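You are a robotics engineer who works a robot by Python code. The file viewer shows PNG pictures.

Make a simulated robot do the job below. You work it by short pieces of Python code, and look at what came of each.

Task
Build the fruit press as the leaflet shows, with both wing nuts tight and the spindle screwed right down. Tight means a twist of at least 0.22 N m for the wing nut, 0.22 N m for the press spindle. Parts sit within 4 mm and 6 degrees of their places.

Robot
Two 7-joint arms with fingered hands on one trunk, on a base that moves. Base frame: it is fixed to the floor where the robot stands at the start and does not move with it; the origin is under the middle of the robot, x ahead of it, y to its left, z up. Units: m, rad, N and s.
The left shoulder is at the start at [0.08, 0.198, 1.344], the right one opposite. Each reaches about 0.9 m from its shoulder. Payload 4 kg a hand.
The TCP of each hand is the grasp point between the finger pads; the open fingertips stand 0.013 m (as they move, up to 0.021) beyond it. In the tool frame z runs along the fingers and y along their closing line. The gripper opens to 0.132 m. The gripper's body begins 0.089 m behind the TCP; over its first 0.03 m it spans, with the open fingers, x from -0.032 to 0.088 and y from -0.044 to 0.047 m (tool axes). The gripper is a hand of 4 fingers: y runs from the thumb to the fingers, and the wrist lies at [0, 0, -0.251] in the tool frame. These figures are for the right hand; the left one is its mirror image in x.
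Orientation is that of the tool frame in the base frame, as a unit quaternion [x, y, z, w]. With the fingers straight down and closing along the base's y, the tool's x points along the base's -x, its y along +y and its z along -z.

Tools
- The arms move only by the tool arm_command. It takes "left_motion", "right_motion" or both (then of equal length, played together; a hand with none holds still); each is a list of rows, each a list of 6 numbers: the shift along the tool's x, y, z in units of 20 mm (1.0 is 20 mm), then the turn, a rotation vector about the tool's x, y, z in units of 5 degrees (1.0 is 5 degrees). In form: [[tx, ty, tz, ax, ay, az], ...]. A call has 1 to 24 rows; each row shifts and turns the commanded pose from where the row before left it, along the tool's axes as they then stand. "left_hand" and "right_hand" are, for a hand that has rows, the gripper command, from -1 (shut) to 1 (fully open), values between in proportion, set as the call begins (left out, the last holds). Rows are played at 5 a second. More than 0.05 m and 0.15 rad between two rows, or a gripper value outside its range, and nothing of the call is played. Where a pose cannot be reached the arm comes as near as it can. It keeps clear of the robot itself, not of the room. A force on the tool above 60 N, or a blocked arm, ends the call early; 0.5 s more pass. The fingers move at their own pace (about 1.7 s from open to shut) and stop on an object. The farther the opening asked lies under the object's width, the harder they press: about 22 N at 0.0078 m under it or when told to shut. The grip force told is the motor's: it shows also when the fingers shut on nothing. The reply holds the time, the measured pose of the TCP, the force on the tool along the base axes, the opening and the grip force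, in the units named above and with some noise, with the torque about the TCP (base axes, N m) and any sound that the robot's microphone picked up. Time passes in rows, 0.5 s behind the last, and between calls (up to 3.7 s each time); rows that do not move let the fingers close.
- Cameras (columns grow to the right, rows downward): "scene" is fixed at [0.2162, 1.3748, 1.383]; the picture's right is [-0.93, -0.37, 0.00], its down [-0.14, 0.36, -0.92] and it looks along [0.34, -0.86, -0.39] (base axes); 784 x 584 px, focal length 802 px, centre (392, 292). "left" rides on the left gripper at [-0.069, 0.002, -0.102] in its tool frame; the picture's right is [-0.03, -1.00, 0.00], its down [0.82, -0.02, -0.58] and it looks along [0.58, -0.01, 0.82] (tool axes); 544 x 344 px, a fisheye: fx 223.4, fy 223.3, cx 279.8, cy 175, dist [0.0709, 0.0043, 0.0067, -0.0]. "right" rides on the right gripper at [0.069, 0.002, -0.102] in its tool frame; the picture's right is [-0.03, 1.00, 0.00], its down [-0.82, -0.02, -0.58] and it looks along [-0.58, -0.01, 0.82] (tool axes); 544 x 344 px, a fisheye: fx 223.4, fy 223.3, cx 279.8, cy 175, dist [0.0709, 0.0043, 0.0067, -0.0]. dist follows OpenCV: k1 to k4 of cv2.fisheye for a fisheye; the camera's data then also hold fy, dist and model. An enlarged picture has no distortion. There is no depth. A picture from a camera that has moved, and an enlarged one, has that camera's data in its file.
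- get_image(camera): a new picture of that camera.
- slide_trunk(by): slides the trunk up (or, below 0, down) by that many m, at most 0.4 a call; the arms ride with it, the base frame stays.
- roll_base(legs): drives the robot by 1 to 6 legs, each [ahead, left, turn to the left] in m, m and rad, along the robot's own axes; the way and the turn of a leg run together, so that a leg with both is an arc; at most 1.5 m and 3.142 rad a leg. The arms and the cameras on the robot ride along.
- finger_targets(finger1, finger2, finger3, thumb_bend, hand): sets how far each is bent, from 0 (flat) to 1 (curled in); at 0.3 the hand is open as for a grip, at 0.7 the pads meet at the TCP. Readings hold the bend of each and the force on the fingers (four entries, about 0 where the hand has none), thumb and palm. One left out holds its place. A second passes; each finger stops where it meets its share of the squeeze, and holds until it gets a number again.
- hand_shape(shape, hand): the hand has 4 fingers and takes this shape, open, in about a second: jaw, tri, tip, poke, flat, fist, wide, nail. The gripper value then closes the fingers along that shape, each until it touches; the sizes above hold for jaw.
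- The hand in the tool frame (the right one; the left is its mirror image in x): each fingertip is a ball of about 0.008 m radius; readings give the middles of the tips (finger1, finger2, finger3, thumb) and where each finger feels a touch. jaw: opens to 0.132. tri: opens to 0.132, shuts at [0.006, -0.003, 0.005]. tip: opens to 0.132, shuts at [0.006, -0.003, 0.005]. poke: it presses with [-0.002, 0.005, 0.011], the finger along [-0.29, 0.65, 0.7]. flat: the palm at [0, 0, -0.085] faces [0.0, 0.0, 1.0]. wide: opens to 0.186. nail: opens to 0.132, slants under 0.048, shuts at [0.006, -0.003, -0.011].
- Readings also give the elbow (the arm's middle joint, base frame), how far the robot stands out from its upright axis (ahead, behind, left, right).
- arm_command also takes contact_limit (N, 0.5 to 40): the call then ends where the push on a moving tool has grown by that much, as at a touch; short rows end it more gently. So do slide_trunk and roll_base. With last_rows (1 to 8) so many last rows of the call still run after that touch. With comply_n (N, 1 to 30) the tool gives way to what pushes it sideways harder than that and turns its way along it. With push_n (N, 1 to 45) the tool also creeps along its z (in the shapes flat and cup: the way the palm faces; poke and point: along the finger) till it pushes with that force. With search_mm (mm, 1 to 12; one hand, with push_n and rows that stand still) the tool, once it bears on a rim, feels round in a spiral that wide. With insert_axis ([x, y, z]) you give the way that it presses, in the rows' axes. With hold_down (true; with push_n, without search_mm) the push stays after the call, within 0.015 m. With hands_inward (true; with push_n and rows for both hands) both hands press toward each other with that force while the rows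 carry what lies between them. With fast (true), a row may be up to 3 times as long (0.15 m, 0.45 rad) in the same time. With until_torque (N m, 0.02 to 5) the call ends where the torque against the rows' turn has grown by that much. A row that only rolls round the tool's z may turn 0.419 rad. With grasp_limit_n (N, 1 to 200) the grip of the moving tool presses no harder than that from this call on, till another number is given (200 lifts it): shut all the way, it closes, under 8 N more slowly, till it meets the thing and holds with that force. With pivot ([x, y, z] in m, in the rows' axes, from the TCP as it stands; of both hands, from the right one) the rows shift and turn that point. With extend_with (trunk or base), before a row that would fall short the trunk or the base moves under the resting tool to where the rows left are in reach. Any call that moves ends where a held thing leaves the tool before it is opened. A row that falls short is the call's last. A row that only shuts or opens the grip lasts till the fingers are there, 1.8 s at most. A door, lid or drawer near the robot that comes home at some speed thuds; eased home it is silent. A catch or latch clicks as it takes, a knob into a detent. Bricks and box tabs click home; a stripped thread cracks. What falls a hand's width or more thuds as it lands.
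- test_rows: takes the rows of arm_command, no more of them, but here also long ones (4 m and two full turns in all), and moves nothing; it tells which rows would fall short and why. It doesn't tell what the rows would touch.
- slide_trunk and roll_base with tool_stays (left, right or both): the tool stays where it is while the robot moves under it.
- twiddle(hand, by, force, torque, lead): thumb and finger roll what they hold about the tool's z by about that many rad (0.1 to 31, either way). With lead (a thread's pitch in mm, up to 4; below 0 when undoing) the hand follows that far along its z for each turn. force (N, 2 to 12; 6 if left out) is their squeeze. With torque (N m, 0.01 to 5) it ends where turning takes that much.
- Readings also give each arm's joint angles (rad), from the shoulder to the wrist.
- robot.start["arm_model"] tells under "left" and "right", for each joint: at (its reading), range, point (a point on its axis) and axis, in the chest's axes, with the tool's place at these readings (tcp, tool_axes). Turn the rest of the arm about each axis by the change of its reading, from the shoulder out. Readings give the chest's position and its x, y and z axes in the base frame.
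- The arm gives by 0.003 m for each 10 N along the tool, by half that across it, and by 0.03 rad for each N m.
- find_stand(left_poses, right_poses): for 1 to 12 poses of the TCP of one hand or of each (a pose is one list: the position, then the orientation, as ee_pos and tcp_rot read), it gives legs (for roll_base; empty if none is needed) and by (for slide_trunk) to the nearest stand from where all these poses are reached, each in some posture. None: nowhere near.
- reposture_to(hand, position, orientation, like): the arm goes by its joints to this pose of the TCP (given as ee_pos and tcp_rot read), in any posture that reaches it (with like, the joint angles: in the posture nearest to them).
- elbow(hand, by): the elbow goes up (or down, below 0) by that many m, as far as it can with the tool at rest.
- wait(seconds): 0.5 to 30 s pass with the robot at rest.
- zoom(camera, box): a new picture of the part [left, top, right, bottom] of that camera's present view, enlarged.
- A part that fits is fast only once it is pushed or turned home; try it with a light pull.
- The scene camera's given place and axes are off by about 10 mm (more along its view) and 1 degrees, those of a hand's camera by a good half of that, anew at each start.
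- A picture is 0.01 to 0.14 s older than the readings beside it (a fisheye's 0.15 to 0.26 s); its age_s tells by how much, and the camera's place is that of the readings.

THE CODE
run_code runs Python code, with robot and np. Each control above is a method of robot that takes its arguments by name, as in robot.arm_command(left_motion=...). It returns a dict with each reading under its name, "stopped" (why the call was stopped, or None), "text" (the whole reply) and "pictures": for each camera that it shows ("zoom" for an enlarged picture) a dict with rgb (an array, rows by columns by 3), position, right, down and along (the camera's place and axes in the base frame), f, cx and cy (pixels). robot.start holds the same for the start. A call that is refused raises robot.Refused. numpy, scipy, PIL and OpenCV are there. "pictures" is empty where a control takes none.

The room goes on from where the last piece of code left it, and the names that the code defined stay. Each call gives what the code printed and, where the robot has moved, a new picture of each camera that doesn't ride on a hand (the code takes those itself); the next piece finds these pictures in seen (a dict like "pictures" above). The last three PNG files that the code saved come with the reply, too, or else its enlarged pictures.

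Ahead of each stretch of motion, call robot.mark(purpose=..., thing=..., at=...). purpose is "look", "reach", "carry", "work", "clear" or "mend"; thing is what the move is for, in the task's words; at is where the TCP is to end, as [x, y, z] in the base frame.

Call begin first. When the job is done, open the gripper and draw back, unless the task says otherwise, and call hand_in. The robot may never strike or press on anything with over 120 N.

Request:
begin()

```text
The code runs in /workdir/runs/start0.
t: 0.0
left_ee_pos: [0.3284, 0.207, 1.0029]
left_tcp_rot: [0.0, 1.0, 0.0, -0.001]
left_force: [-0.3, -0.5, -0.4]
left_wrist_torque: [-0.01, 0.03, 0.0]
left_width: 0.1317
left_finger_force: 0.1
left_shape: jaw
left_bend: [0.3, 0.3, 0.3, 0.3]
left_finger forces: [0.0, 0.1, 0.0, 0.0, 0.0, 0.1]
left_fingertips: [[-0.0181, 0.0739, 0.0054], [0.018, 0.0746, 0.0051], [0.0175, -0.0745, 0.0051], [-0.018, -0.0737, 0.005]]
left_joint angles: [0.038, -1.15, 1.66, 1.538, 1.244, -2.808, 2.779]
left_elbow: [0.0405, 0.1967, 1.1472]
right_ee_pos: [0.3085, -0.0762, 0.9758]
right_tcp_rot: [-0.001, 1.0, 0.0, 0.001]
right_force: [1.1, 0.0, 0.7]
right_wrist_torque: [0.02, -0.04, 0.03]
right_width: 0.1319
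right_finger_force: 0.0
right_shape: jaw
right_bend: [0.3, 0.3, 0.3, 0.3]
right_finger forces: [0.1, 0.0, 0.0, 0.0, 0.0, 0.0]
right_fingertips: [[0.0184, 0.0744, 0.0046], [-0.0183, 0.0741, 0.0057], [-0.0185, -0.0744, 0.0049], [0.0175, -0.0733, 0.0052]]
right_joint angles: [-0.49, -0.96, 1.44, 1.578, 1.854, 2.854, 0.773]
right_elbow: [0.0549, -0.2113, 1.1176]
trunk travel left (down, up): [-0.754, 0.086]
robot x, y, heading: [-0.0002, 0.0001, -0.003]
stands out: [0.423, 0.275, 0.291, 0.339]
chest position: [0.0011, -0.0002, 1.3437]
chest axes: [[1.0, 0.0, -0.0005], [0.0, 1.0, -0.0001], [0.0005, 0.0001, 1.0]]
at 0 s; pictures: scene
```

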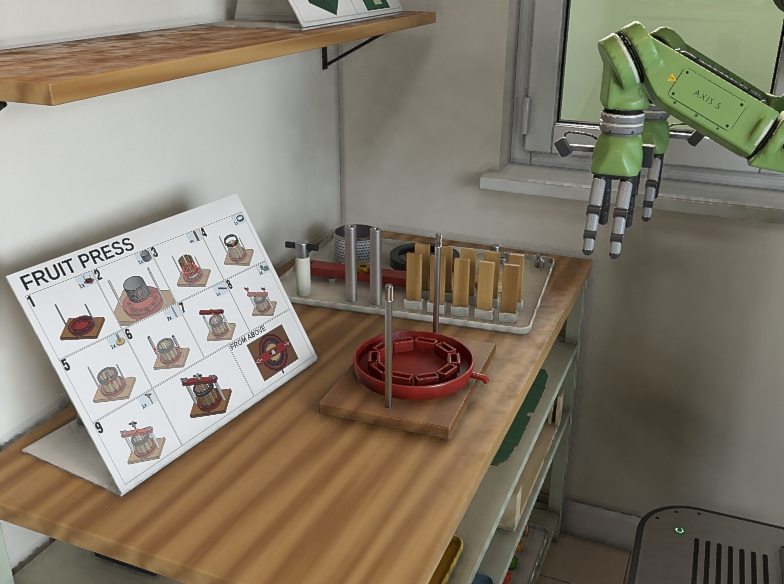

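```python
from PIL import Image
import cv2
def save(p,name):
    Image.fromarray(p['rgb']).save(name)
r=robot.zoom(camera='scene',box=[0,190,330,500]); save(r['pictures']['zoom'],'a.png')
print(r['text'])
print({k:v for k,v in r['pictures']['zoom'].items() if k!='rgb'}, r['pictures']['zoom']['rgb'].shape)
r=robot.zoom(camera='scene',box=[270,200,570,350]); save(r['pictures']['zoom'],'b.png')
r=robot.zoom(camera='scene',box=[310,270,510,450]); save(r['pictures']['zoom'],'c.png')
print(robot.start.keys())
print(robot.start['arm_model'])
```

```text
1.88 times; it has an f, cx and cy of its own
{'position': array([0.2162, 1.3748, 1.383 ]), 'right': array([-0.9304, -0.3666,  0.    ]), 'down': array([-0.1413,  0.3585, -0.9228]), 'along': array([ 0.3383, -0.8585, -0.3854]), 'f': 1511.4, 'cx': 738.5, 'cy': 192.2, 'age_s': 0.084} (584, 784, 3)
dict_keys(['stopped', 'text', 't', 'left_ee_pos', 'left_tcp_rot', 'left_force', 'left_wrist_torque', 'left_width', 'left_finger_force', 'left_shape', 'left_bend', 'left_finger forces', 'left_fingertips', 'left_joint angles', 'left_elbow', 'right_ee_pos', 'right_tcp_rot', 'right_force', 'right_wrist_torque', 'right_width', 'right_finger_force', 'right_shape', 'right_bend', 'right_finger forces', 'right_fingertips', 'right_joint angles', 'right_elbow', 'trunk travel left (down, up)', 'robot x, y, heading', 'stands out', 'chest position', 'chest axes', 'pictures', 'arm_model'])
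{'left': {'at': [0.03822, -1.14965, 1.65998, 1.53746, 1.24529, -2.80771, 2.77804], 'range': [[-1.8675, 1.8675], [-1.15192, 2.16421], [-0.45379, 1.65806], [0.03491, 2.56563], [-2.86234, 2.86234], [-2.86234, 2.86234], [-3.00197, 3.00197]], 'point': [[0.0792, 0.1973, 0.1003], [0.0793, 0.1974, 0.0002], [-0.0738, 0.1915, -0.0685], [0.0396, 0.1959, -0.1974], [0.1428, 0.1998, -0.1845], [0.3269, 0.2068, -0.0891], [0.3271, 0.2069, -0.1591]], 'axis': [[-0.0005, -0.0001, 1.0], [0.0382, -0.9993, -0.0001], [0.0382, -0.9993, -0.0001], [0.0382, -0.9993, -0.0001], [-0.8874, -0.0339, -0.4597], [-0.8102, -0.3082, 0.4986], [-0.0016, -0.0007, 1.0]], 'slides': [False, False, False, False, False, False, False], 'tcp': [0.3274, 0.207, -0.3405], 'tool_axes': [[-1.0, 0.0001, -0.0016], [0.0001, 1.0, 0.0007], [0.0016, 0.0007, -1.0]]}, 'right': {'at': [-0.49096, -0.95941, 1.44042, 1.5776, 1.85302, 2.85344, 0.77318], 'range': [[-1.8675, 1.8675], [-1.15192, 2.16421], [-0.45379, 1.65806], [0.03491, 2.56563], [-2.86234, 2.86234], [-2.86234, 2.86234], [-3.00197, 3.00197]], 'point': [[0.0792, -0.1977, 0.1002], [0.0793, -0.1977, 0.0002], [-0.042, -0.2625, -0.0963], [0.0548, -0.2108, -0.2285], [0.1458, -0.1622, -0.2145], [0.3073, -0.0758, -0.1171], [0.3074, -0.0758, -0.1871]], 'axis': [[0.0005, 0.0001, -1.0], [0.4715, -0.8819, 0.0001], [0.4715, -0.8819, 0.0001], [0.4715, -0.8819, 0.0001], [0.7787, 0.4164, 0.4693], [0.62, 0.6049, -0.4997], [0.0006, 0.0001, -1.0]], 'slides': [False, False, False, False, False, False, False], 'tcp': [0.3075, -0.0758, -0.3684], 'tool_axes': [[-1.0, 0.0, -0.0006], [0.0, 1.0, 0.0001], [0.0006, 0.0001, -1.0]]}}
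at 0 s; pictures: a.png, b.png, c.png
```

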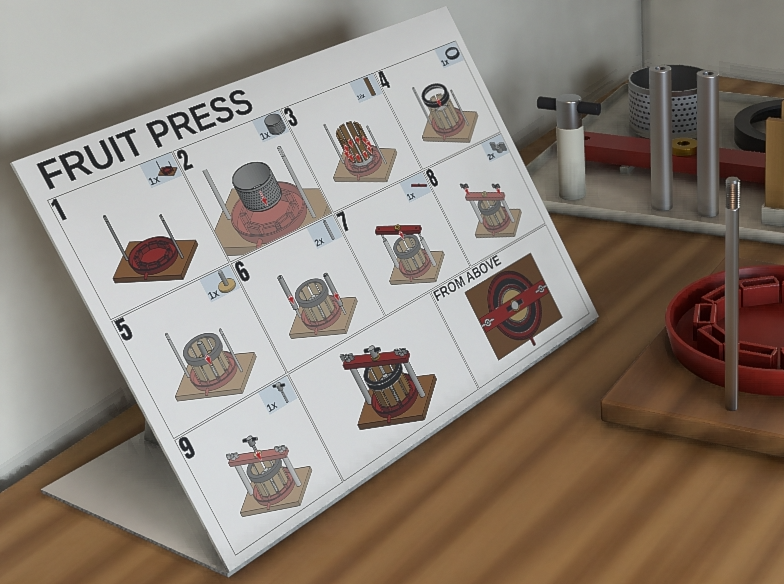

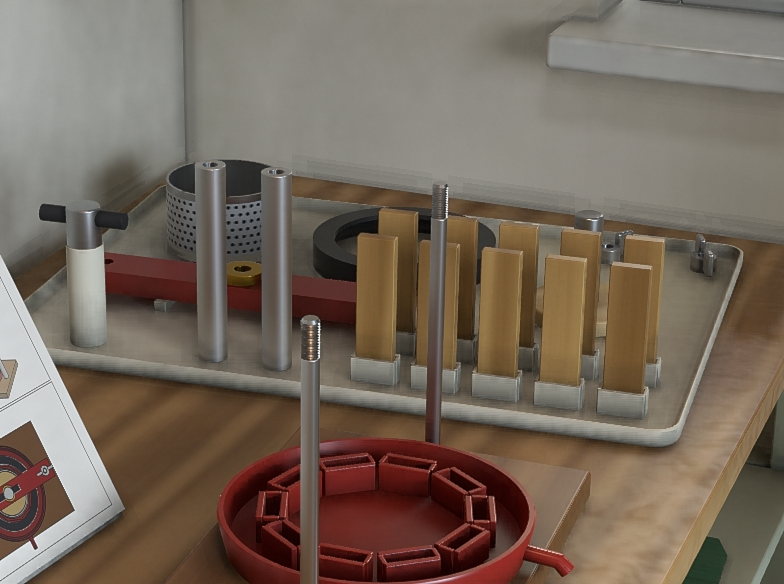

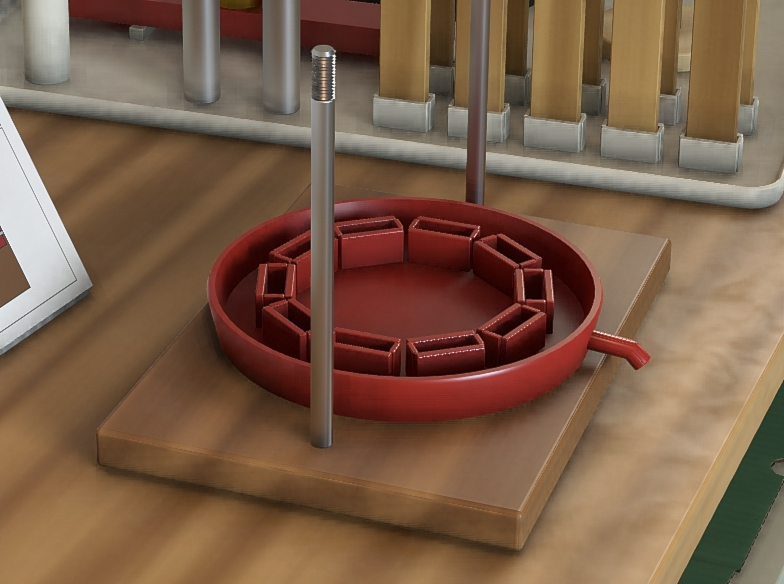

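```python
def zoom(cam,box,name):
    r=robot.zoom(camera=cam,box=box); p=r['pictures']['zoom']; save(p,name); return p
zoom('scene',[15,245,175,365],'a.png')
zoom('scene',[140,205,300,325],'b.png')
zoom('scene',[55,315,215,435],'c.png')
```

```text
at 0 s; pictures: a.png, b.png, c.png
```

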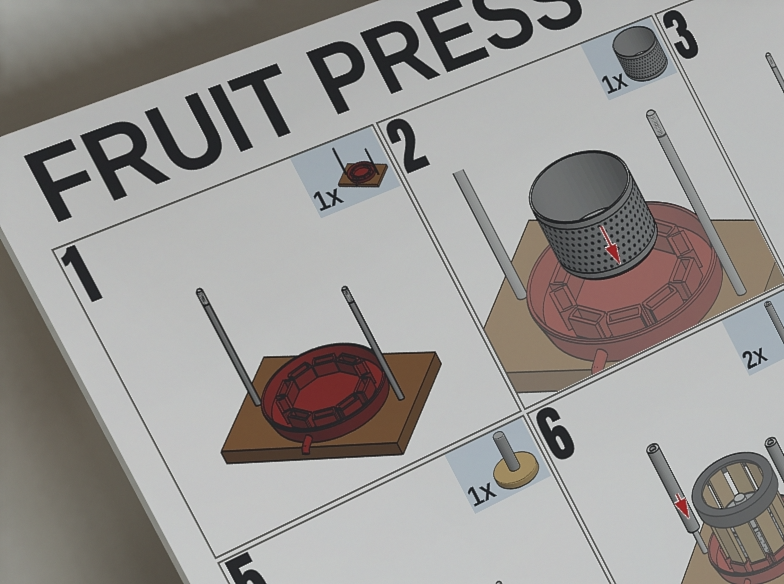

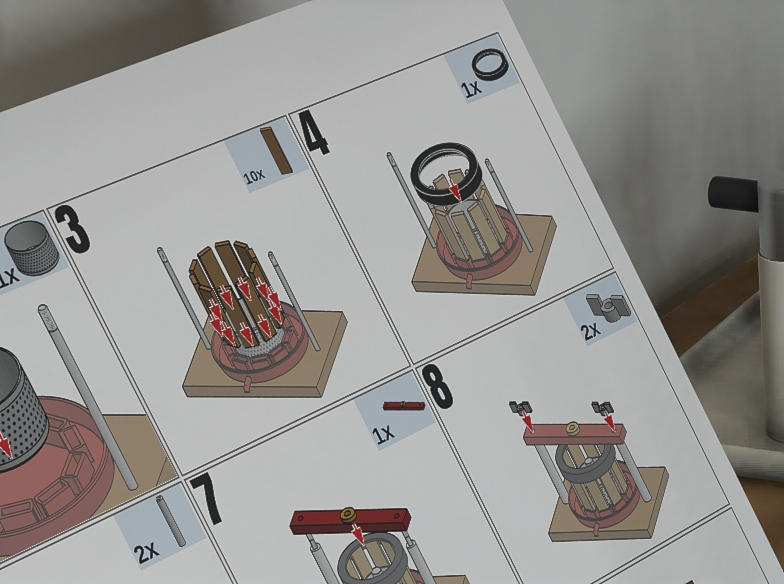

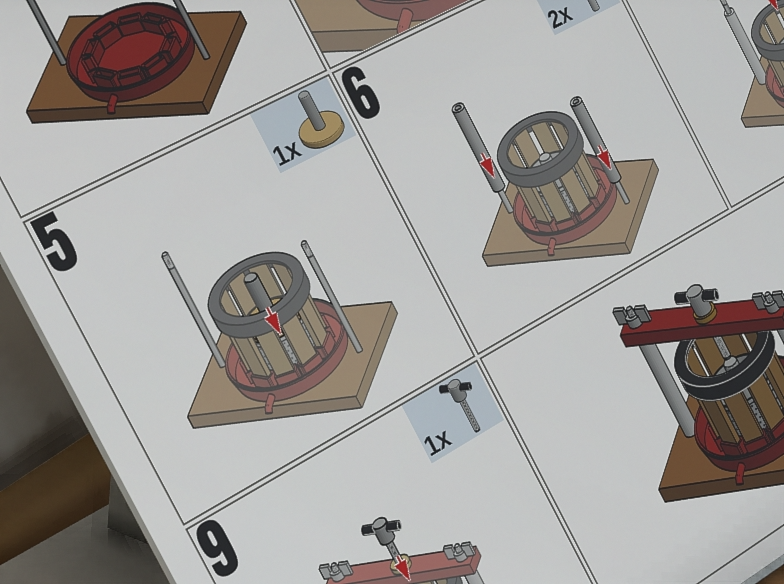

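```python
zoom('scene',[165,325,305,430],'a.png')
zoom('scene',[85,385,215,482],'b.png')
zoom('scene',[170,262,300,360],'c.png')
```

```text
at 0 s; pictures: a.png, b.png, c.png
```

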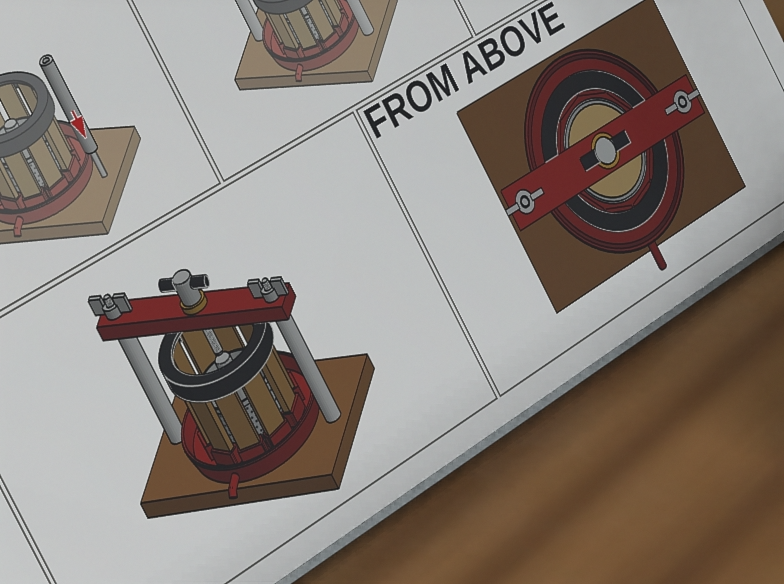

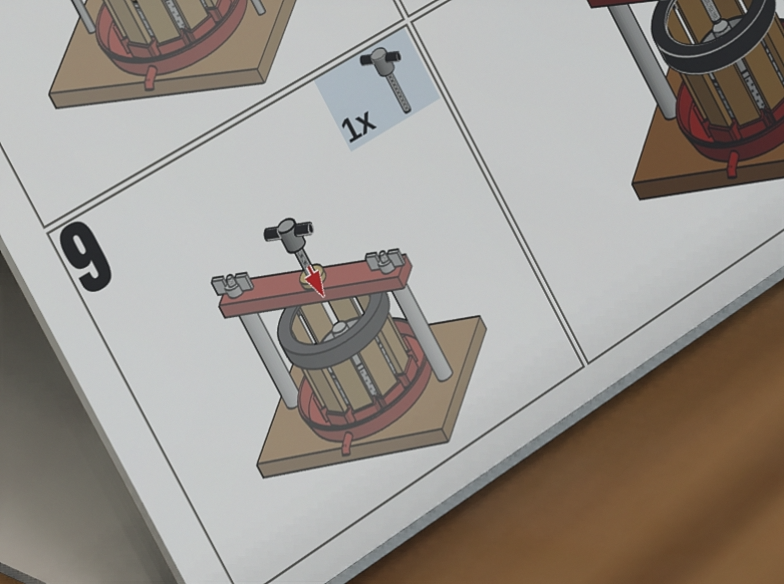

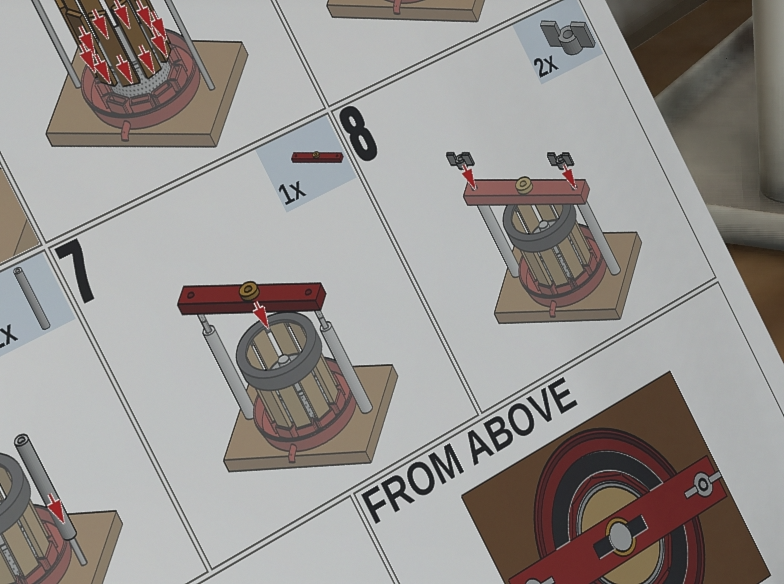

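```python
def img(cam,name=None):
    r=robot.get_image(camera=cam); p=r['pictures'][cam]
    if name: save(p,name)
    return p
pl=img('left','a.png'); pr=img('right','b.png')
for p in (pl,pr): print({k:v for k,v in p.items() if k!='rgb'})
zoom('scene',[470,215,570,290],'c.png')
```

```text
{'position': array([0.3984, 0.2092, 1.1043]), 'right': array([ 2.520e-02, -9.997e-01,  2.000e-04]), 'down': array([-0.8169, -0.0206,  0.5764]), 'along': array([-0.5763, -0.0147, -0.8171]), 'f': 223.4, 'cx': 279.8, 'cy': 175.0, 'fy': 223.3, 'dist': array([ 0.0709,  0.0043,  0.0067, -0.    ]), 'model': 'fisheye', 'age_s': 0.192}
{'position': array([ 0.2401, -0.0745,  1.0784]), 'right': array([ 2.410e-02,  9.997e-01, -9.000e-04]), 'down': array([ 0.8163, -0.0192,  0.5772]), 'along': array([ 0.577 , -0.0146, -0.8166]), 'f': 223.4, 'cx': 279.8, 'cy': 175.0, 'fy': 223.3, 'dist': array([ 0.0709,  0.0043,  0.0067, -0.    ]), 'model': 'fisheye', 'age_s': 0.169}
at 0 s; pictures: a.png, b.png, c.png
```

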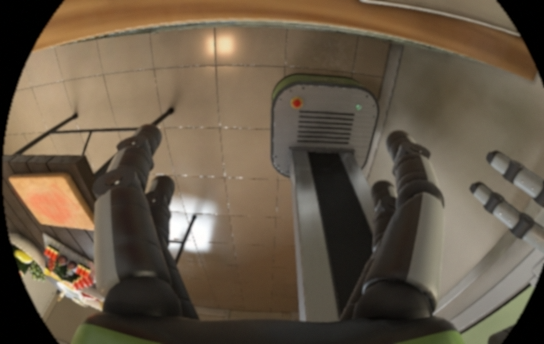

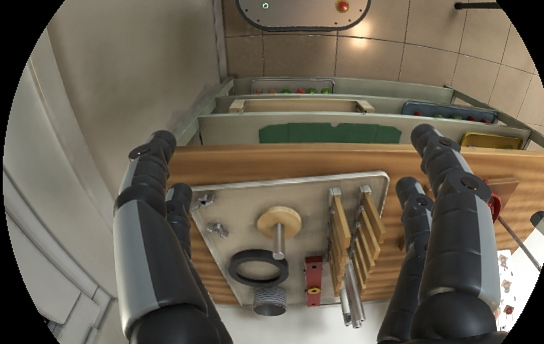

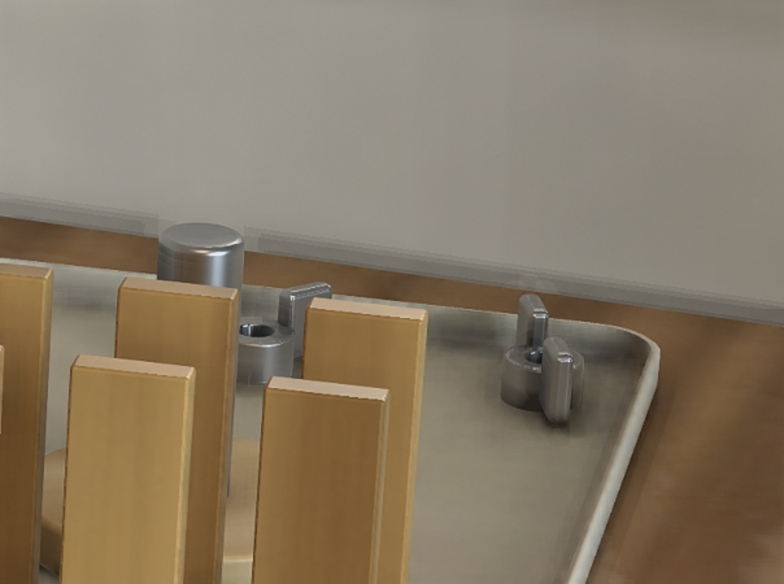

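```python
zr1=zoom('right',[180,160,400,330],'a.png')
print({k:v for k,v in zr1.items() if k!='rgb'})
zr2=zoom('right',[185,180,315,280],'b.png')
zr3=zoom('right',[290,175,410,335],'c.png')
print(zr3['rgb'].shape)
```

```text
{'position': array([ 0.2401, -0.0745,  1.0784]), 'right': array([ 2.410e-02,  9.997e-01, -9.000e-04]), 'down': array([ 0.8163, -0.0192,  0.5772]), 'along': array([ 0.577 , -0.0146, -0.8166]), 'f': 446.1, 'cx': 242.8, 'cy': 94.0, 'age_s': 0.169}
(544, 544, 3)
at 0 s; pictures: a.png, b.png, c.png
```

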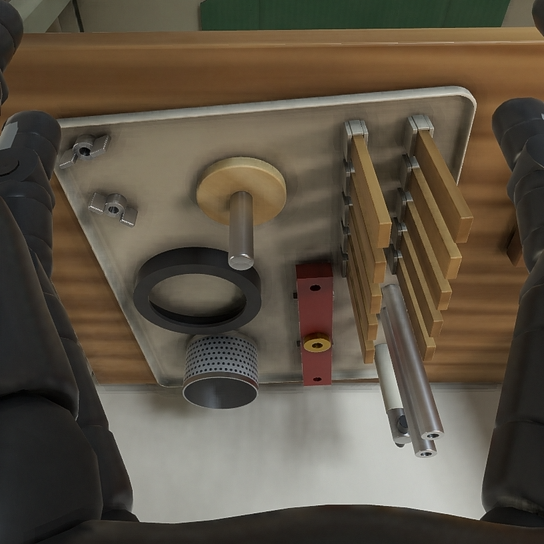

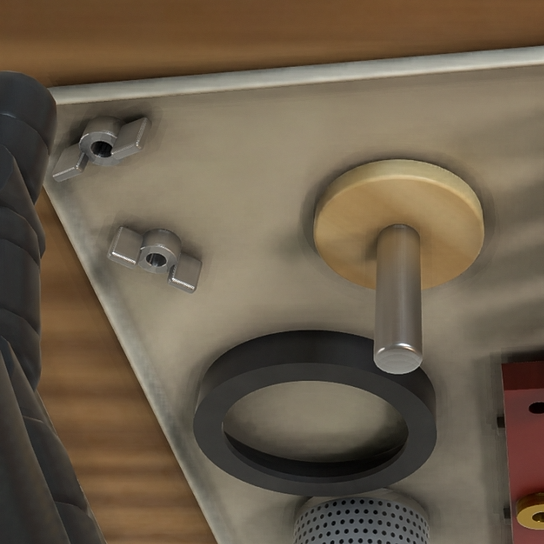

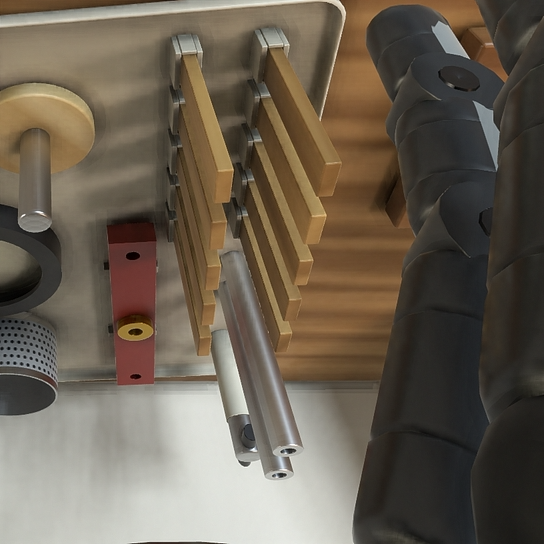

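```python
from scipy.spatial.transform import Rotation as Rot
np.set_printoptions(precision=4,suppress=True,linewidth=150)
def ray(p,u,v):
    if p.get('model')=='fisheye':
        K=np.array([[p['f'],0,p['cx']],[0,p['fy'],p['cy']],[0,0,1.]])
        xy=cv2.fisheye.undistortPoints(np.array([[[u,v]]],float),K,np.array(p['dist'],float))[0,0]
    else:
        xy=np.array([(u-p['cx'])/p['f'],(v-p['cy'])/p['f']])
    d=xy[0]*np.array(p['right'])+xy[1]*np.array(p['down'])+np.array(p['along'])
    return np.array(p['position'],float),d/np.linalg.norm(d)
def proj(p,X):
    X=np.atleast_2d(X)-np.array(p['position'])
    c=np.stack([X@np.array(p['right']),X@np.array(p['down']),X@np.array(p['along'])],1)
    if p.get('model')=='fisheye':
        r=np.hypot(c[:,0],c[:,1]); th=np.arctan2(r,c[:,2]); k=p['dist']
        td=th*(1+k[0]*th**2+k[1]*th**4+k[2]*th**6+k[3]*th**8)
        s=td/np.maximum(r,1e-12)
        return np.stack([p['cx']+p['f']*c[:,0]*s,p['cy']+p['fy']*c[:,1]*s],1)
    return np.stack([p['cx']+p['f']*c[:,0]/c[:,2],p['cy']+p['f']*c[:,1]/c[:,2]],1)
def onz(p,u,v,z):
    o,d=ray(p,u,v); return o+d*(z-o[2])/d[2]
def tri(*obs):
    A=np.zeros((3,3));b=np.zeros(3);rs=[]
    for p,u,v in obs:
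        o,d=ray(p,u,v);M=np.eye(3)-np.outer(d,d);A+=M;b+=M@o;rs.append((o,M))
    X=np.linalg.solve(A,b)
    return X,[round(float(np.linalg.norm(M@(X-o))),4) for o,M in rs]
zs1=zoom('scene',[470,215,570,290],'c.png')
zs2=zoom('scene',[270,200,570,350],'b.png')
zs3=zoom('scene',[310,270,510,450],'a.png')
print('stem top',tri((zs1,201,236),(zr2,399,357)))
print('nut1 hole',tri((zs1,541,355),(zr2,101,148)))
print('nut2 hole',tri((zs1,258,331),(zr2,155,260)))
print('sleeve near',tri((zs2,276,171),(zr3,288,451)))
print('sleeve far',tri((zs2,211,164),(zr3,279,474)))
print('bush',tri((zs2,243,268),(zr3,135,331)))
print('bar hole far',tri((zs2,111,262),(zr3,136,377)))
print('stave A1',tri((zs1,329,388),(zr3,331,180)))
print('stave B1',tri((zs1,368,307),(zr3,224,186)))
print('stave A2',tri((zs1,134,365),(zr3,316,229)))
print('stave B2',tri((zs1,178,287),(zr3,217,235)))
```

```text
stem top (array([ 0.571 , -0.0842,  0.8577]), [0.0035, 0.0035])
nut1 hole (array([ 0.5083, -0.222 ,  0.7871]), [0.0032, 0.0032])
nut2 hole (array([ 0.5852, -0.2113,  0.7878]), [0.0025, 0.0025])
sleeve near (array([0.7528, 0.092 , 0.9235]), [0.0035, 0.0035])
sleeve far (array([0.8006, 0.0958, 0.9236]), [0.0039, 0.0039])
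bush (array([0.8176, 0.0025, 0.8099]), [0.0044, 0.0044])
bar hole far (array([0.926 , 0.0122, 0.8041]), [0.0034, 0.0034])
stave A1 (array([0.5014, 0.073 , 0.8825]), [0.0029, 0.0029])
stave B1 (array([0.5055, 0.0177, 0.8824]), [0.0031, 0.0031])
stave A2 (array([0.5457, 0.0762, 0.8825]), [0.0034, 0.0034])
stave B2 (array([0.5504, 0.0208, 0.8823]), [0.0032, 0.0032])
at 0 s; pictures: c.png, b.png, a.png
```

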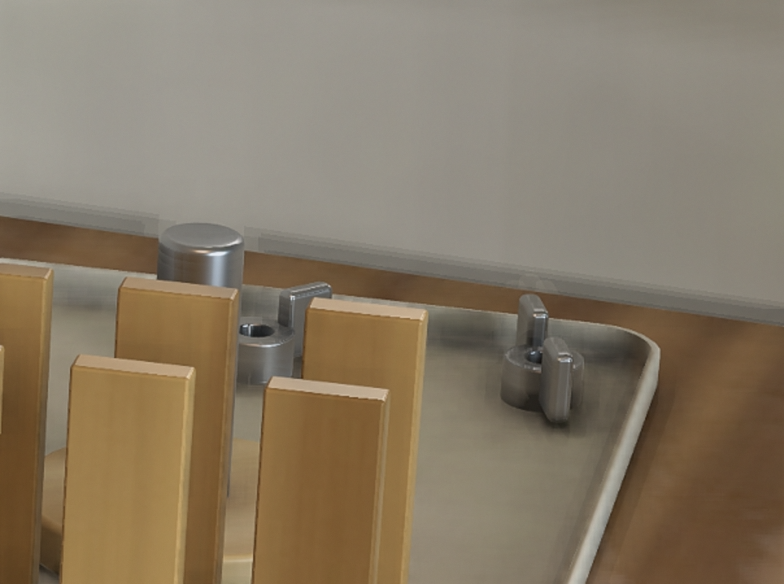

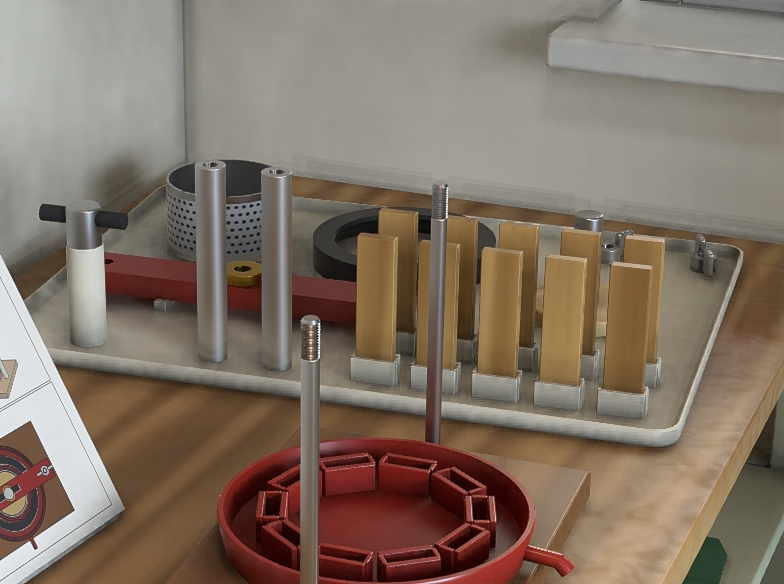

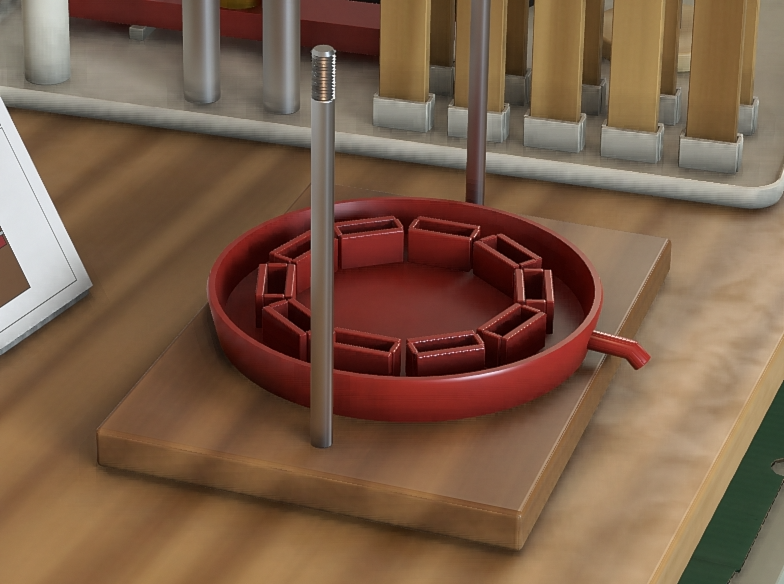

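```python
zr4=zoom('right',[470,150,544,290],'a.png')
zs4=zoom('scene',[560,150,700,270],'b.png')
for z in (0.76,0.77,0.78):
    print(z,[onz(zs3,u,v,z)[:2] for u,v in [(98,465),(521,550),(668,272)]])
for z in (0.785,):
    print(z,[onz(zs3,u,v,z)[:2] for u,v in [(98,430),(521,513),(670,240),(310,186),(321,443)]])
S=robot.start
for h in ('left','right'):
    R=Rot.from_quat(S[h+'_tcp_rot']).as_matrix()
    tips=np.array(S[h+'_ee_pos'])+np.array(S[h+'_fingertips'])@R.T
    print(h,proj(zs4,tips))
zs5=zoom('scene',[0,0,784,584],'c.png')
```

```text
0.76 [array([0.6923, 0.4597]), array([0.4916, 0.4556]), array([0.4999, 0.1767])]
0.77 [array([0.6846, 0.4743]), array([0.4871, 0.4704]), array([0.4953, 0.1959])]
0.78 [array([0.677, 0.489]), array([0.4827, 0.4851]), array([0.4908, 0.2151])]
0.785 [array([0.6865, 0.4695]), array([0.4891, 0.4655]), array([0.4968, 0.1891]), array([0.6942, 0.1966]), array([0.5893, 0.4433])]
left [[198.9388 502.055 ]
 [326.4281 517.3431]
 [383.795  367.6263]
 [270.0616 355.7767]]
right [[480.453  336.8339]
 [372.2094 327.9413]
 [415.8823 218.5264]
 [512.7227 229.6021]]
at 0 s; pictures: a.png, b.png, c.png
```

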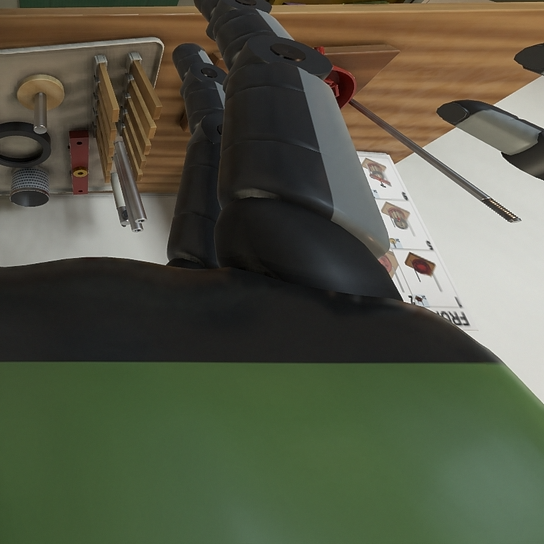

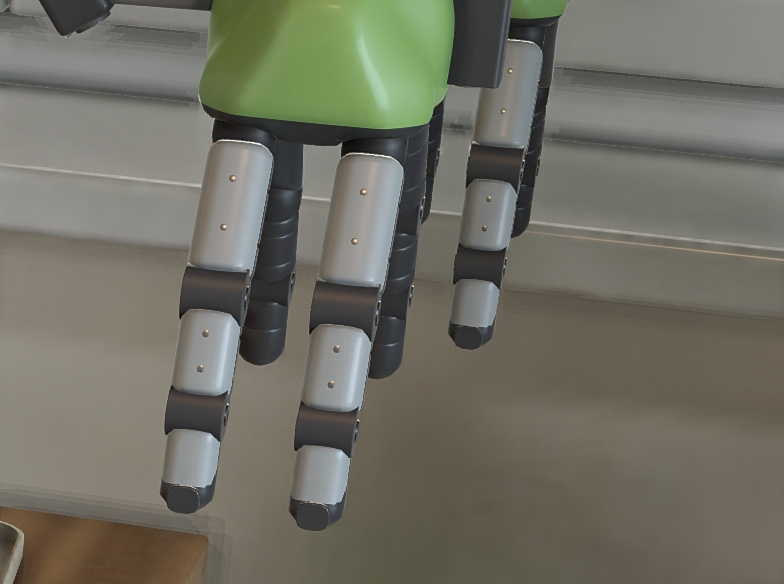

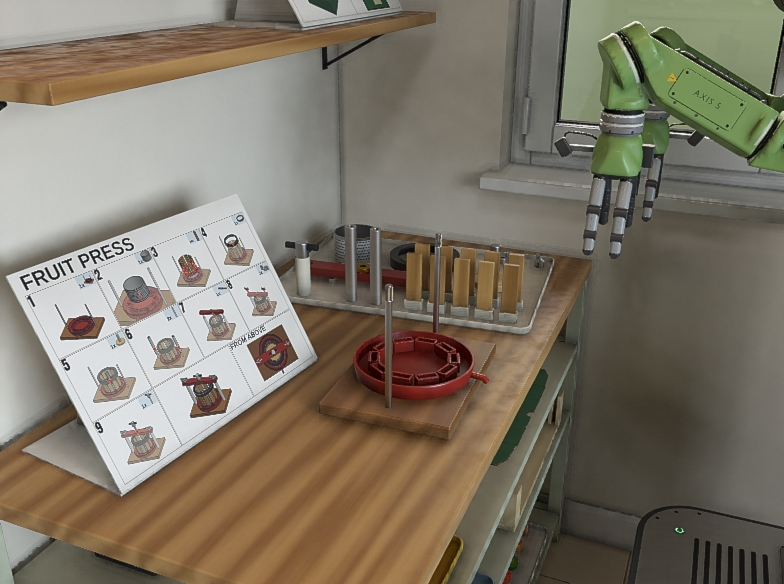

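```python
ps=img('scene')
zs6=zoom('scene',[200,0,460,195],'a.png')
zs7=zoom('scene',[0,20,200,170],'b.png')
def onx(p,u,v,x):
    o,d=ray(p,u,v); return o+d*(x-o[0])/d[0]
def ony(p,u,v,y):
    o,d=ray(p,u,v); return o+d*(y-o[1])/d[1]
print('table back edge',onz(zr1,100,384,0.77),onz(zr1,490,384,0.77), onz(ps,0,451,0.77),onz(ps,70,403,0.77), onz(ps,330,233,0.77))
print('table front',onz(zr1,100,33,0.77),onz(zr1,490,28,0.77),onz(ps,592,260,0.77),onz(ps,440,560,0.77))
for x in (0.98,1.0,1.03):
    print(x,onx(ps,323,47,x),onx(ps,323,68,x),onx(ps,340,200,x),onx(ps,0,53,x),onx(ps,236,19,x))
```

```text
table back edge [ 1.0092 -0.3172  0.77  ] [1.0225 0.2932 0.77  ] [1.0413 0.7186 0.77  ] [1.0432 0.5841 0.77  ] [ 1.0281 -0.2787  0.77  ]
table front [ 0.3978 -0.1889  0.77  ] [0.4006 0.1108 0.77  ] [ 0.4132 -0.3207  0.77  ] [0.4243 0.7026 0.77  ]
0.98 [ 0.98   -0.1752  1.2115] [ 0.98   -0.172   1.1698] [ 0.98   -0.2379  0.8682] [0.98   0.6556 1.2819] [0.98   0.1506 1.2869]
1.0 [ 1.     -0.2158  1.207 ] [ 1.     -0.2125  1.1643] [ 1.     -0.2802  0.8547] [1.     0.6368 1.2793] [1.     0.1186 1.2844]
1.03 [ 1.03   -0.2766  1.2003] [ 1.03   -0.2733  1.1559] [ 1.03   -0.3435  0.8345] [1.03   0.6086 1.2753] [1.03   0.0705 1.2806]
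at 0 s; pictures: a.png, b.png
```

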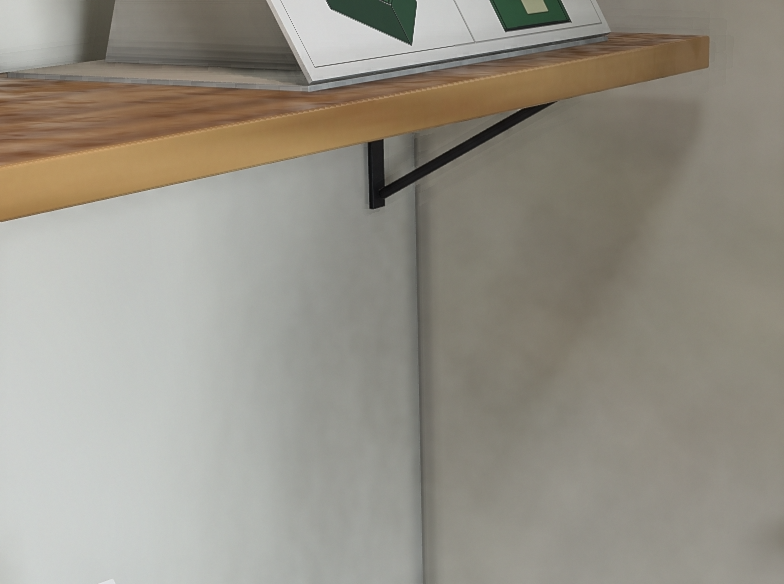

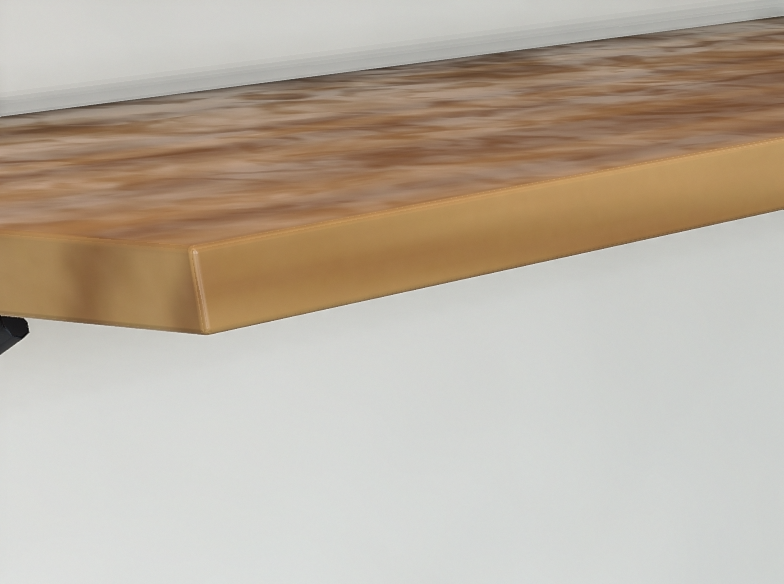

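```python
zs8=zoom('scene',[275,210,405,307],'a.png')
zr5=zoom('right',[220,240,330,325],'b.png')
zl1=zoom('left',[240,10,440,210],'c.png')
```

```text
at 0 s; pictures: a.png, b.png, c.png
```

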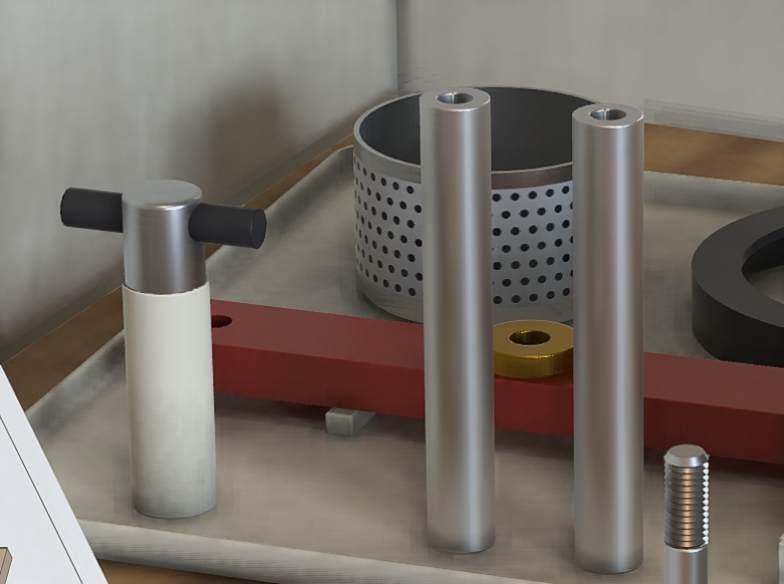

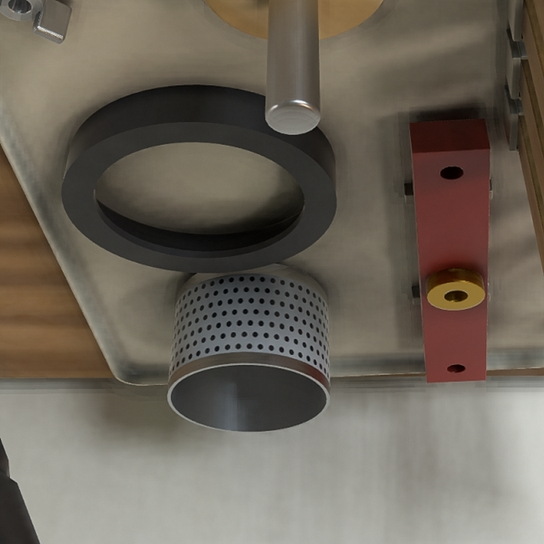

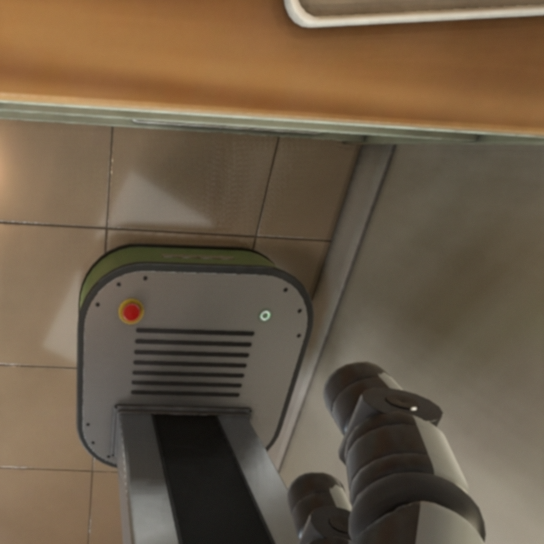

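```python
from scipy.optimize import least_squares
def fitcircle(obs,z0=0.8,z=None):
    # obs: list of (pic,[(u,v),...]) on a horizontal circle
    def res(q):
        zz=q[3] if z is None else z
        out=[]
        for p,pts in obs:
            for u,v in pts:
                X=onz(p,u,v,zz); out.append(np.hypot(X[0]-q[0],X[1]-q[1])-q[2])
        return out
    P=np.array([onz(obs[0][0],u,v,z0 if z is None else z) for u,v in obs[0][1]])
    s=least_squares(res,[P[:,0].mean(),P[:,1].mean(),0.03,z0 if z is None else z])
    return s.x,np.abs(s.fun).max()
sv_r=[(167,397),(250,362),(330,400),(250,432),(190,373),(310,374),(190,419),(310,420)]
sv_s=[(354,130),(400,94),(500,86),(570,96),(400,163),(500,171),(560,166)]
print('sieve top',fitcircle([(zr5,sv_r),(zs8,sv_s)],0.84))
print('sieve top',fitcircle([(zr5,sv_r)],z=0.84),fitcircle([(zs8,sv_s)],z=0.84))
hp_r=[(62,195),(200,121),(336,200),(200,272),(100,143),(300,146),(100,246),(300,248)]
hp_i=[(94,193),(200,142),(305,197),(200,243)]
hp_s=[(313,238),(335,218),(375,208),(495,236),(350,264),(325,255)]
print('hoop',fitcircle([(zr5,hp_r),(zs2,hp_s)],0.80),fitcircle([(zr5,hp_r)],z=0.80),fitcircle([(zr5,hp_i)],z=0.80))
print('spindle top',tri((zs8,162,191),(zr3,246,459)), onz(zs8,173,503,0.774))
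print('sleeve bottoms',onz(zs8,461,541,0.774),onz(zs8,609,560,0.774))
print('bar holes',onz(zr5,452,172,0.804),onz(zr5,457,368,0.804),onz(zr5,456,296,0.81))
print('floor: wall',onz(zl1,360,145,0),onz(zl1,310,300,0))
for z in (0.25,0.3,0.35): print('base',z,onz(zl1,190,262,z),onz(zl1,78,380,z),onz(zl1,312,325,z))
print('base low',onz(zl1,190,244,0.08),onz(zl1,190,244,0.15))
print('rod',tri((zs3,323,50),(zr4,519,220)))
```

```text
sieve top (array([ 0.8777, -0.1223,  0.0495,  0.8388]), np.float64(0.014437654078418488))
sieve top (array([ 0.8642, -0.1171,  0.047 ,  0.84  ]), np.float64(0.0007800194889383549)) (array([ 0.8895, -0.1209,  0.0485,  0.84  ]), np.float64(0.002514510345517605))
hoop (array([ 0.7333, -0.1404,  0.0753,  0.7989]), np.float64(0.01041046186961811)) (array([ 0.7254, -0.138 ,  0.0727,  0.8   ]), np.float64(0.0016847445642338421)) (array([ 0.7186, -0.1374,  0.0519,  0.8   ]), np.float64(0.0037082535861557644))
spindle top (array([0.9011, 0.1004, 0.8829]), [0.003, 0.003]) [0.9091 0.0891 0.774 ]
sleeve bottoms [0.809  0.0833 0.774 ] [0.7591 0.0801 0.774 ]
bar holes [ 0.6932 -0.0067  0.804 ] [0.9159 0.0121 0.804 ] [0.8089 0.0029 0.81  ]
floor: wall [ 0.4084 -0.3214  0.    ] [ 0.1044 -0.3121  0.    ]
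base 0.25 [0.2308 0.0375 0.25  ] [-0.0006  0.2346  0.25  ] [ 0.1247 -0.2119  0.25  ]
base 0.3 [0.2406 0.0475 0.3   ] [0.0228 0.2331 0.3   ] [ 0.1408 -0.1872  0.3   ]
base 0.35 [0.2504 0.0576 0.35  ] [0.0461 0.2316 0.35  ] [ 0.1568 -0.1626  0.35  ]
base low [0.2321 0.0084 0.08  ] [0.2435 0.0221 0.15  ]
rod (array([0.5777, 0.4649, 0.9799]), [0.0037, 0.0037])
at 0 s; pictures: none, as the robot has not moved
```

```python
AM=robot.start['arm_model']
def fk(h,q,full=False):
    m=AM[h]; R=np.eye(3); t=np.zeros(3); pts=[]
    for i in range(7):
        a=np.array(m['axis'][i]); a=a/np.linalg.norm(a); p=np.array(m['point'][i])
        pts.append(R@p+t)
        Ri=Rot.from_rotvec(a*(q[i]-m['at'][i])).as_matrix()
        t=R@(p-Ri@p)+t; R=R@Ri
    T=R@np.array(m['tcp'])+t; Rt=R@np.array(m['tool_axes']).T
    return (T,Rt,np.array(pts)) if full else (T,Rt)
def ik(h,pos,Rt,chest,q0,yaw=0,w=0.002):
    Rc=Rot.from_euler('z',yaw).as_matrix()
    p=Rc.T@(np.array(pos)-chest); Rd=Rc.T@Rt
    rg=np.array(AM[h]['range']); q0=np.clip(q0,rg[:,0]+1e-3,rg[:,1]-1e-3)
    def res(q):
        T,R=fk(h,q); return np.r_[T-p,0.2*Rot.from_matrix(R@Rd.T).as_rotvec(),w*(q-q0)]
    s=least_squares(res,q0,bounds=(rg[:,0],rg[:,1]),max_nfev=60)
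    return s.x,np.linalg.norm(s.fun[:3]),np.linalg.norm(s.fun[3:6])/0.2
R0=np.diag([-1.,1,-1])
def ori(yaw=0,tilt=0,roll=0):
    # yaw about base z (deg), tilt: fingers swing ahead (about the closing line), roll about tool x
    return Rot.from_euler('z',yaw,degrees=True).as_matrix()@R0@Rot.from_euler('y',-tilt,degrees=True).as_matrix()@Rot.from_euler('x',roll,degrees=True).as_matrix()
print(ori(0,30)[:,2])
qr=np.array(S['right_joint angles'])
tests={'sieve':([0.875,-0.12,0.82],0,30),'sieve15':([0.875,-0.12,0.82],0,15),'sieve_up':([0.85,-0.12,0.90],0,30),'spindle':([0.90,0.10,0.87],0,30),'spindle_up':([0.90,0.10,0.96],0,30),
'bar':([0.81,0.0,0.80],90,0),'sleeve':([0.80,0.095,0.90],0,0),'hoop':([0.725,-0.138,0.79],0,0),'nut':([0.508,-0.222,0.79],0,0),'rodfar':([0.58,0.45,0.98],0,0),'rodfar_hi':([0.58,0.45,1.13],0,0),'rodnear':([0.59,0.22,0.98],0,0),'ctr':([0.585,0.335,0.88],0,0),'ctrhi':([0.585,0.335,1.08],0,0),'stave':([0.50,0.017,0.87],0,0),'stavehi':([0.50,0.017,0.99],0,0)}
for dy in (0.2,0.3):
  for dz in (0,-0.15):
    print('dy',dy,'dz',dz)
    for k,(p,yw,tl) in tests.items():
        q,e,er=ik('right',p,ori(yw,tl),np.array([0.12,dy,1.344+dz]),qr)
        print('  ',k,q.round(2),round(e,3),round(er,3))
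```

```text
[ 0.5    0.    -0.866]
dy 0.2 dz 0
   sieve [ 0.18  0.88 -0.2   0.72  2.86  1.04  1.14] 0.007 0.087
   sieve15 [ 0.18  1.1  -0.21  0.39  2.86  1.1   1.09] 0.021 0.089
   sieve_up [0.23 0.5  0.36 0.84 2.86 1.41 0.93] 0.0 0.001
   spindle [-0.17  0.87  0.07  0.48  2.75  1.07  1.5 ] 0.0 0.001
   spindle_up [-0.17  0.72  0.35  0.64  2.65  1.42  1.34] 0.0 0.0
   bar [ 0.    1.1  -0.2   0.33  2.75  1.37 -0.39] 0.014 0.074
   sleeve [-0.15  0.98  0.09  0.46  2.56  1.85  1.14] 0.0 0.001
   hoop [0.26 0.62 0.24 0.55 2.63 1.69 0.79] 0.0 0.001
   nut [ 0.63 -0.28  0.85  1.05  2.49  1.99  0.29] 0.0 0.0
   rodfar [-0.87  0.75  0.4   0.68  2.29  2.32  1.59] 0.0 0.0
   rodfar_hi [-0.87  0.9   0.63  0.53  1.85  2.86  1.14] 0.0 0.001
   rodnear [-0.51 -0.03  1.08  0.99  1.9   2.8   0.84] 0.0 0.0
   ctr [-0.71  0.3   0.6   0.87  2.36  2.21  1.5 ] 0.0 0.0
   ctrhi [-0.71  0.33  1.23  0.5   1.84  2.86  0.99] 0.0 0.0
   stave [-0.05 -0.65  1.06  1.45  2.26  2.36  0.74] 0.0 0.0
   stavehi [-0.05 -0.86  1.61  1.3   1.92  2.78  0.4 ] 0.0 0.0
dy 0.2 dz -0.15
   sieve [0.22 0.59 0.48 0.73 2.81 1.53 0.9 ] 0.0 0.0
   sieve15 [0.2  1.06 0.11 0.46 2.7  1.64 0.88] 0.0 0.001
   sieve_up [0.23 0.5  0.68 0.85 2.68 1.83 0.79] 0.0 0.0
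   spindle [-0.17  0.73  0.44  0.69  2.58  1.6   1.26] 0.0 0.0
   spindle_up [-0.17  0.82  0.51  0.71  2.48  1.84  1.14] 0.0 0.0
   bar [ 0.    0.92  0.27  0.46  2.47  2.02 -0.68] 0.0 0.001
   sleeve [-0.15  0.93  0.39  0.57  2.21  2.43  0.79] 0.0 0.001
   hoop [0.26 0.45 0.64 0.73 2.3  2.31 0.46] 0.0 0.0
   nut [ 0.63 -0.42  1.31  1.05  2.13  2.53 -0.07] 0.0 0.0
   rodfar [-0.87  0.9   0.63  0.53  1.85  2.86  1.14] 0.0 0.001
   rodfar_hi [-0.87  1.39  0.63  0.04  1.85  2.86  1.14] 0.0 0.001
   rodnear [-0.51  0.2   1.66  0.2   1.84  2.86  0.78] 0.024 0.007
   ctr [-0.71  0.31  0.96  0.79  1.84  2.86  0.99] 0.0 0.0
   ctrhi [-0.71  0.59  1.54  0.03  1.85  2.86  0.99] 0.013 0.113
   stave [-0.05 -0.9   1.66  1.34  1.84  2.86  0.32] 0.006 0.039
   stavehi [-0.05 -1.04  1.66  1.76  1.84  2.86  0.32] 0.04 0.318
dy 0.3 dz 0
   sieve [ 0.3   0.98 -0.21  0.56  2.86  0.95  1.08] 0.019 0.171
   sieve15 [ 0.32  1.1  -0.21  0.4   2.86  1.06  0.98] 0.036 0.151
   sieve_up [ 0.37  0.86 -0.19  1.01  2.86  1.43  0.79] 0.005 0.063
   spindle [0.   0.78 0.16 0.53 2.84 1.11 1.27] 0.0 0.001
   spindle_up [0.   0.66 0.4  0.68 2.73 1.44 1.15] 0.0 0.0
   bar [ 0.17  1.11 -0.21  0.33  2.76  1.34 -0.54] 0.017 0.093
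   sleeve [0.01 0.89 0.17 0.5  2.53 1.9  0.95] 0.0 0.001
   hoop [ 0.43  1.05 -0.17  0.34  2.73  1.43  0.73] 0.003 0.014
   nut [0.81 0.02 0.7  0.86 2.52 1.93 0.14] 0.0 0.0
   rodfar [-0.74  0.35  0.74  0.91  2.04  2.64  1.21] 0.0 0.0
   rodfar_hi [-0.74  0.46  1.35  0.25  1.84  2.86  1.01] 0.0 0.0
   rodnear [-0.29 -0.25  1.27  1.02  1.91  2.8   0.63] 0.0 0.0
   ctr [-0.54  0.01  0.79  1.04  2.28  2.33  1.25] 0.0 0.0
   ctrhi [-0.54 -0.01  1.63  0.45  1.84  2.86  0.82] 0.0 0.0
   stave [ 0.28 -0.63  1.1   1.37  2.28  2.33  0.44] 0.0 0.0
   stavehi [ 0.28 -0.84  1.65  1.21  1.98  2.71  0.13] 0.0 0.0
dy 0.3 dz -0.15
   sieve [ 0.38  0.97 -0.15  0.96  2.86  1.54  0.74] 0.002 0.018
   sieve15 [ 0.35  1.35 -0.2   0.33  2.83  1.43  0.8 ] 0.007 0.039
   sieve_up [0.4  0.66 0.55 0.74 2.79 1.77 0.65] 0.0 0.0
   spindle [0.   0.67 0.48 0.72 2.66 1.62 1.08] 0.0 0.0
   spindle_up [0.   0.77 0.55 0.74 2.55 1.86 0.98] 0.0 0.0
   bar [ 0.17  1.02  0.16  0.42  2.5   1.96 -0.81] 0.0 0.001
   sleeve [0.01 0.88 0.46 0.58 2.18 2.47 0.6 ] 0.0 0.001
   hoop [0.43 0.66 0.47 0.62 2.38 2.17 0.38] 0.0 0.0
   nut [ 0.81 -0.09  1.12  0.88  2.18  2.47 -0.2 ] 0.0 0.0
   rodfar [-0.74  0.46  1.35  0.25  1.84  2.86  1.01] 0.0 0.0
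   rodfar_hi [-0.74  0.71  1.5   0.03  1.85  2.86  1.01] 0.022 0.189
   rodnear [-0.29 -0.28  1.66  0.86  1.84  2.86  0.57] 0.038 0.18
   ctr [-0.54 -0.04  1.36  0.74  1.84  2.86  0.82] 0.0 0.0
   ctrhi [-0.54  0.48  1.66  0.03  1.84  2.86  0.82] 0.054 0.109
   stave [ 0.28 -0.84  1.66  1.28  1.84  2.86 -0.  ] 0.005 0.037
   stavehi [ 0.28 -0.97  1.66  1.69  1.84  2.86 -0.  ] 0.04 0.319
at 0 s; pictures: none, as the robot has not moved
```

```python
for uv in [(172,110),(75,116),(195,215)]: print(onz(pl,*uv,0))
for uv in [(70,175),(10,178),(88,228)]: print('top?',onz(pl,*uv,0.75))
def quat(R): return Rot.from_matrix(R).as_quat().round(5).tolist()
poses=[list(p)+quat(ori(yw,tl)) for k,(p,yw,tl) in tests.items() if k in('sieve','spindle','bar','hoop','nut','rodfar','ctr','stave')]
print(robot.find_stand(right_poses=poses)['text'])
zl2=zoom('left',[0,90,220,310],'a.png')
```

```text
[0.034  0.7813 0.    ]
[0.0476 1.5075 0.    ]
[-0.754   0.8001  0.    ]
top? [0.1352 0.7322 0.75  ]
top? [0.1155 1.0567 0.75  ]
top? [-0.0681  0.7937  0.75  ]
legs: [[0.075, 0.0, 0.0], [0.0, 0.0, 1.047]]
by: 0.0
at 0 s; pictures: scene, a.png
```

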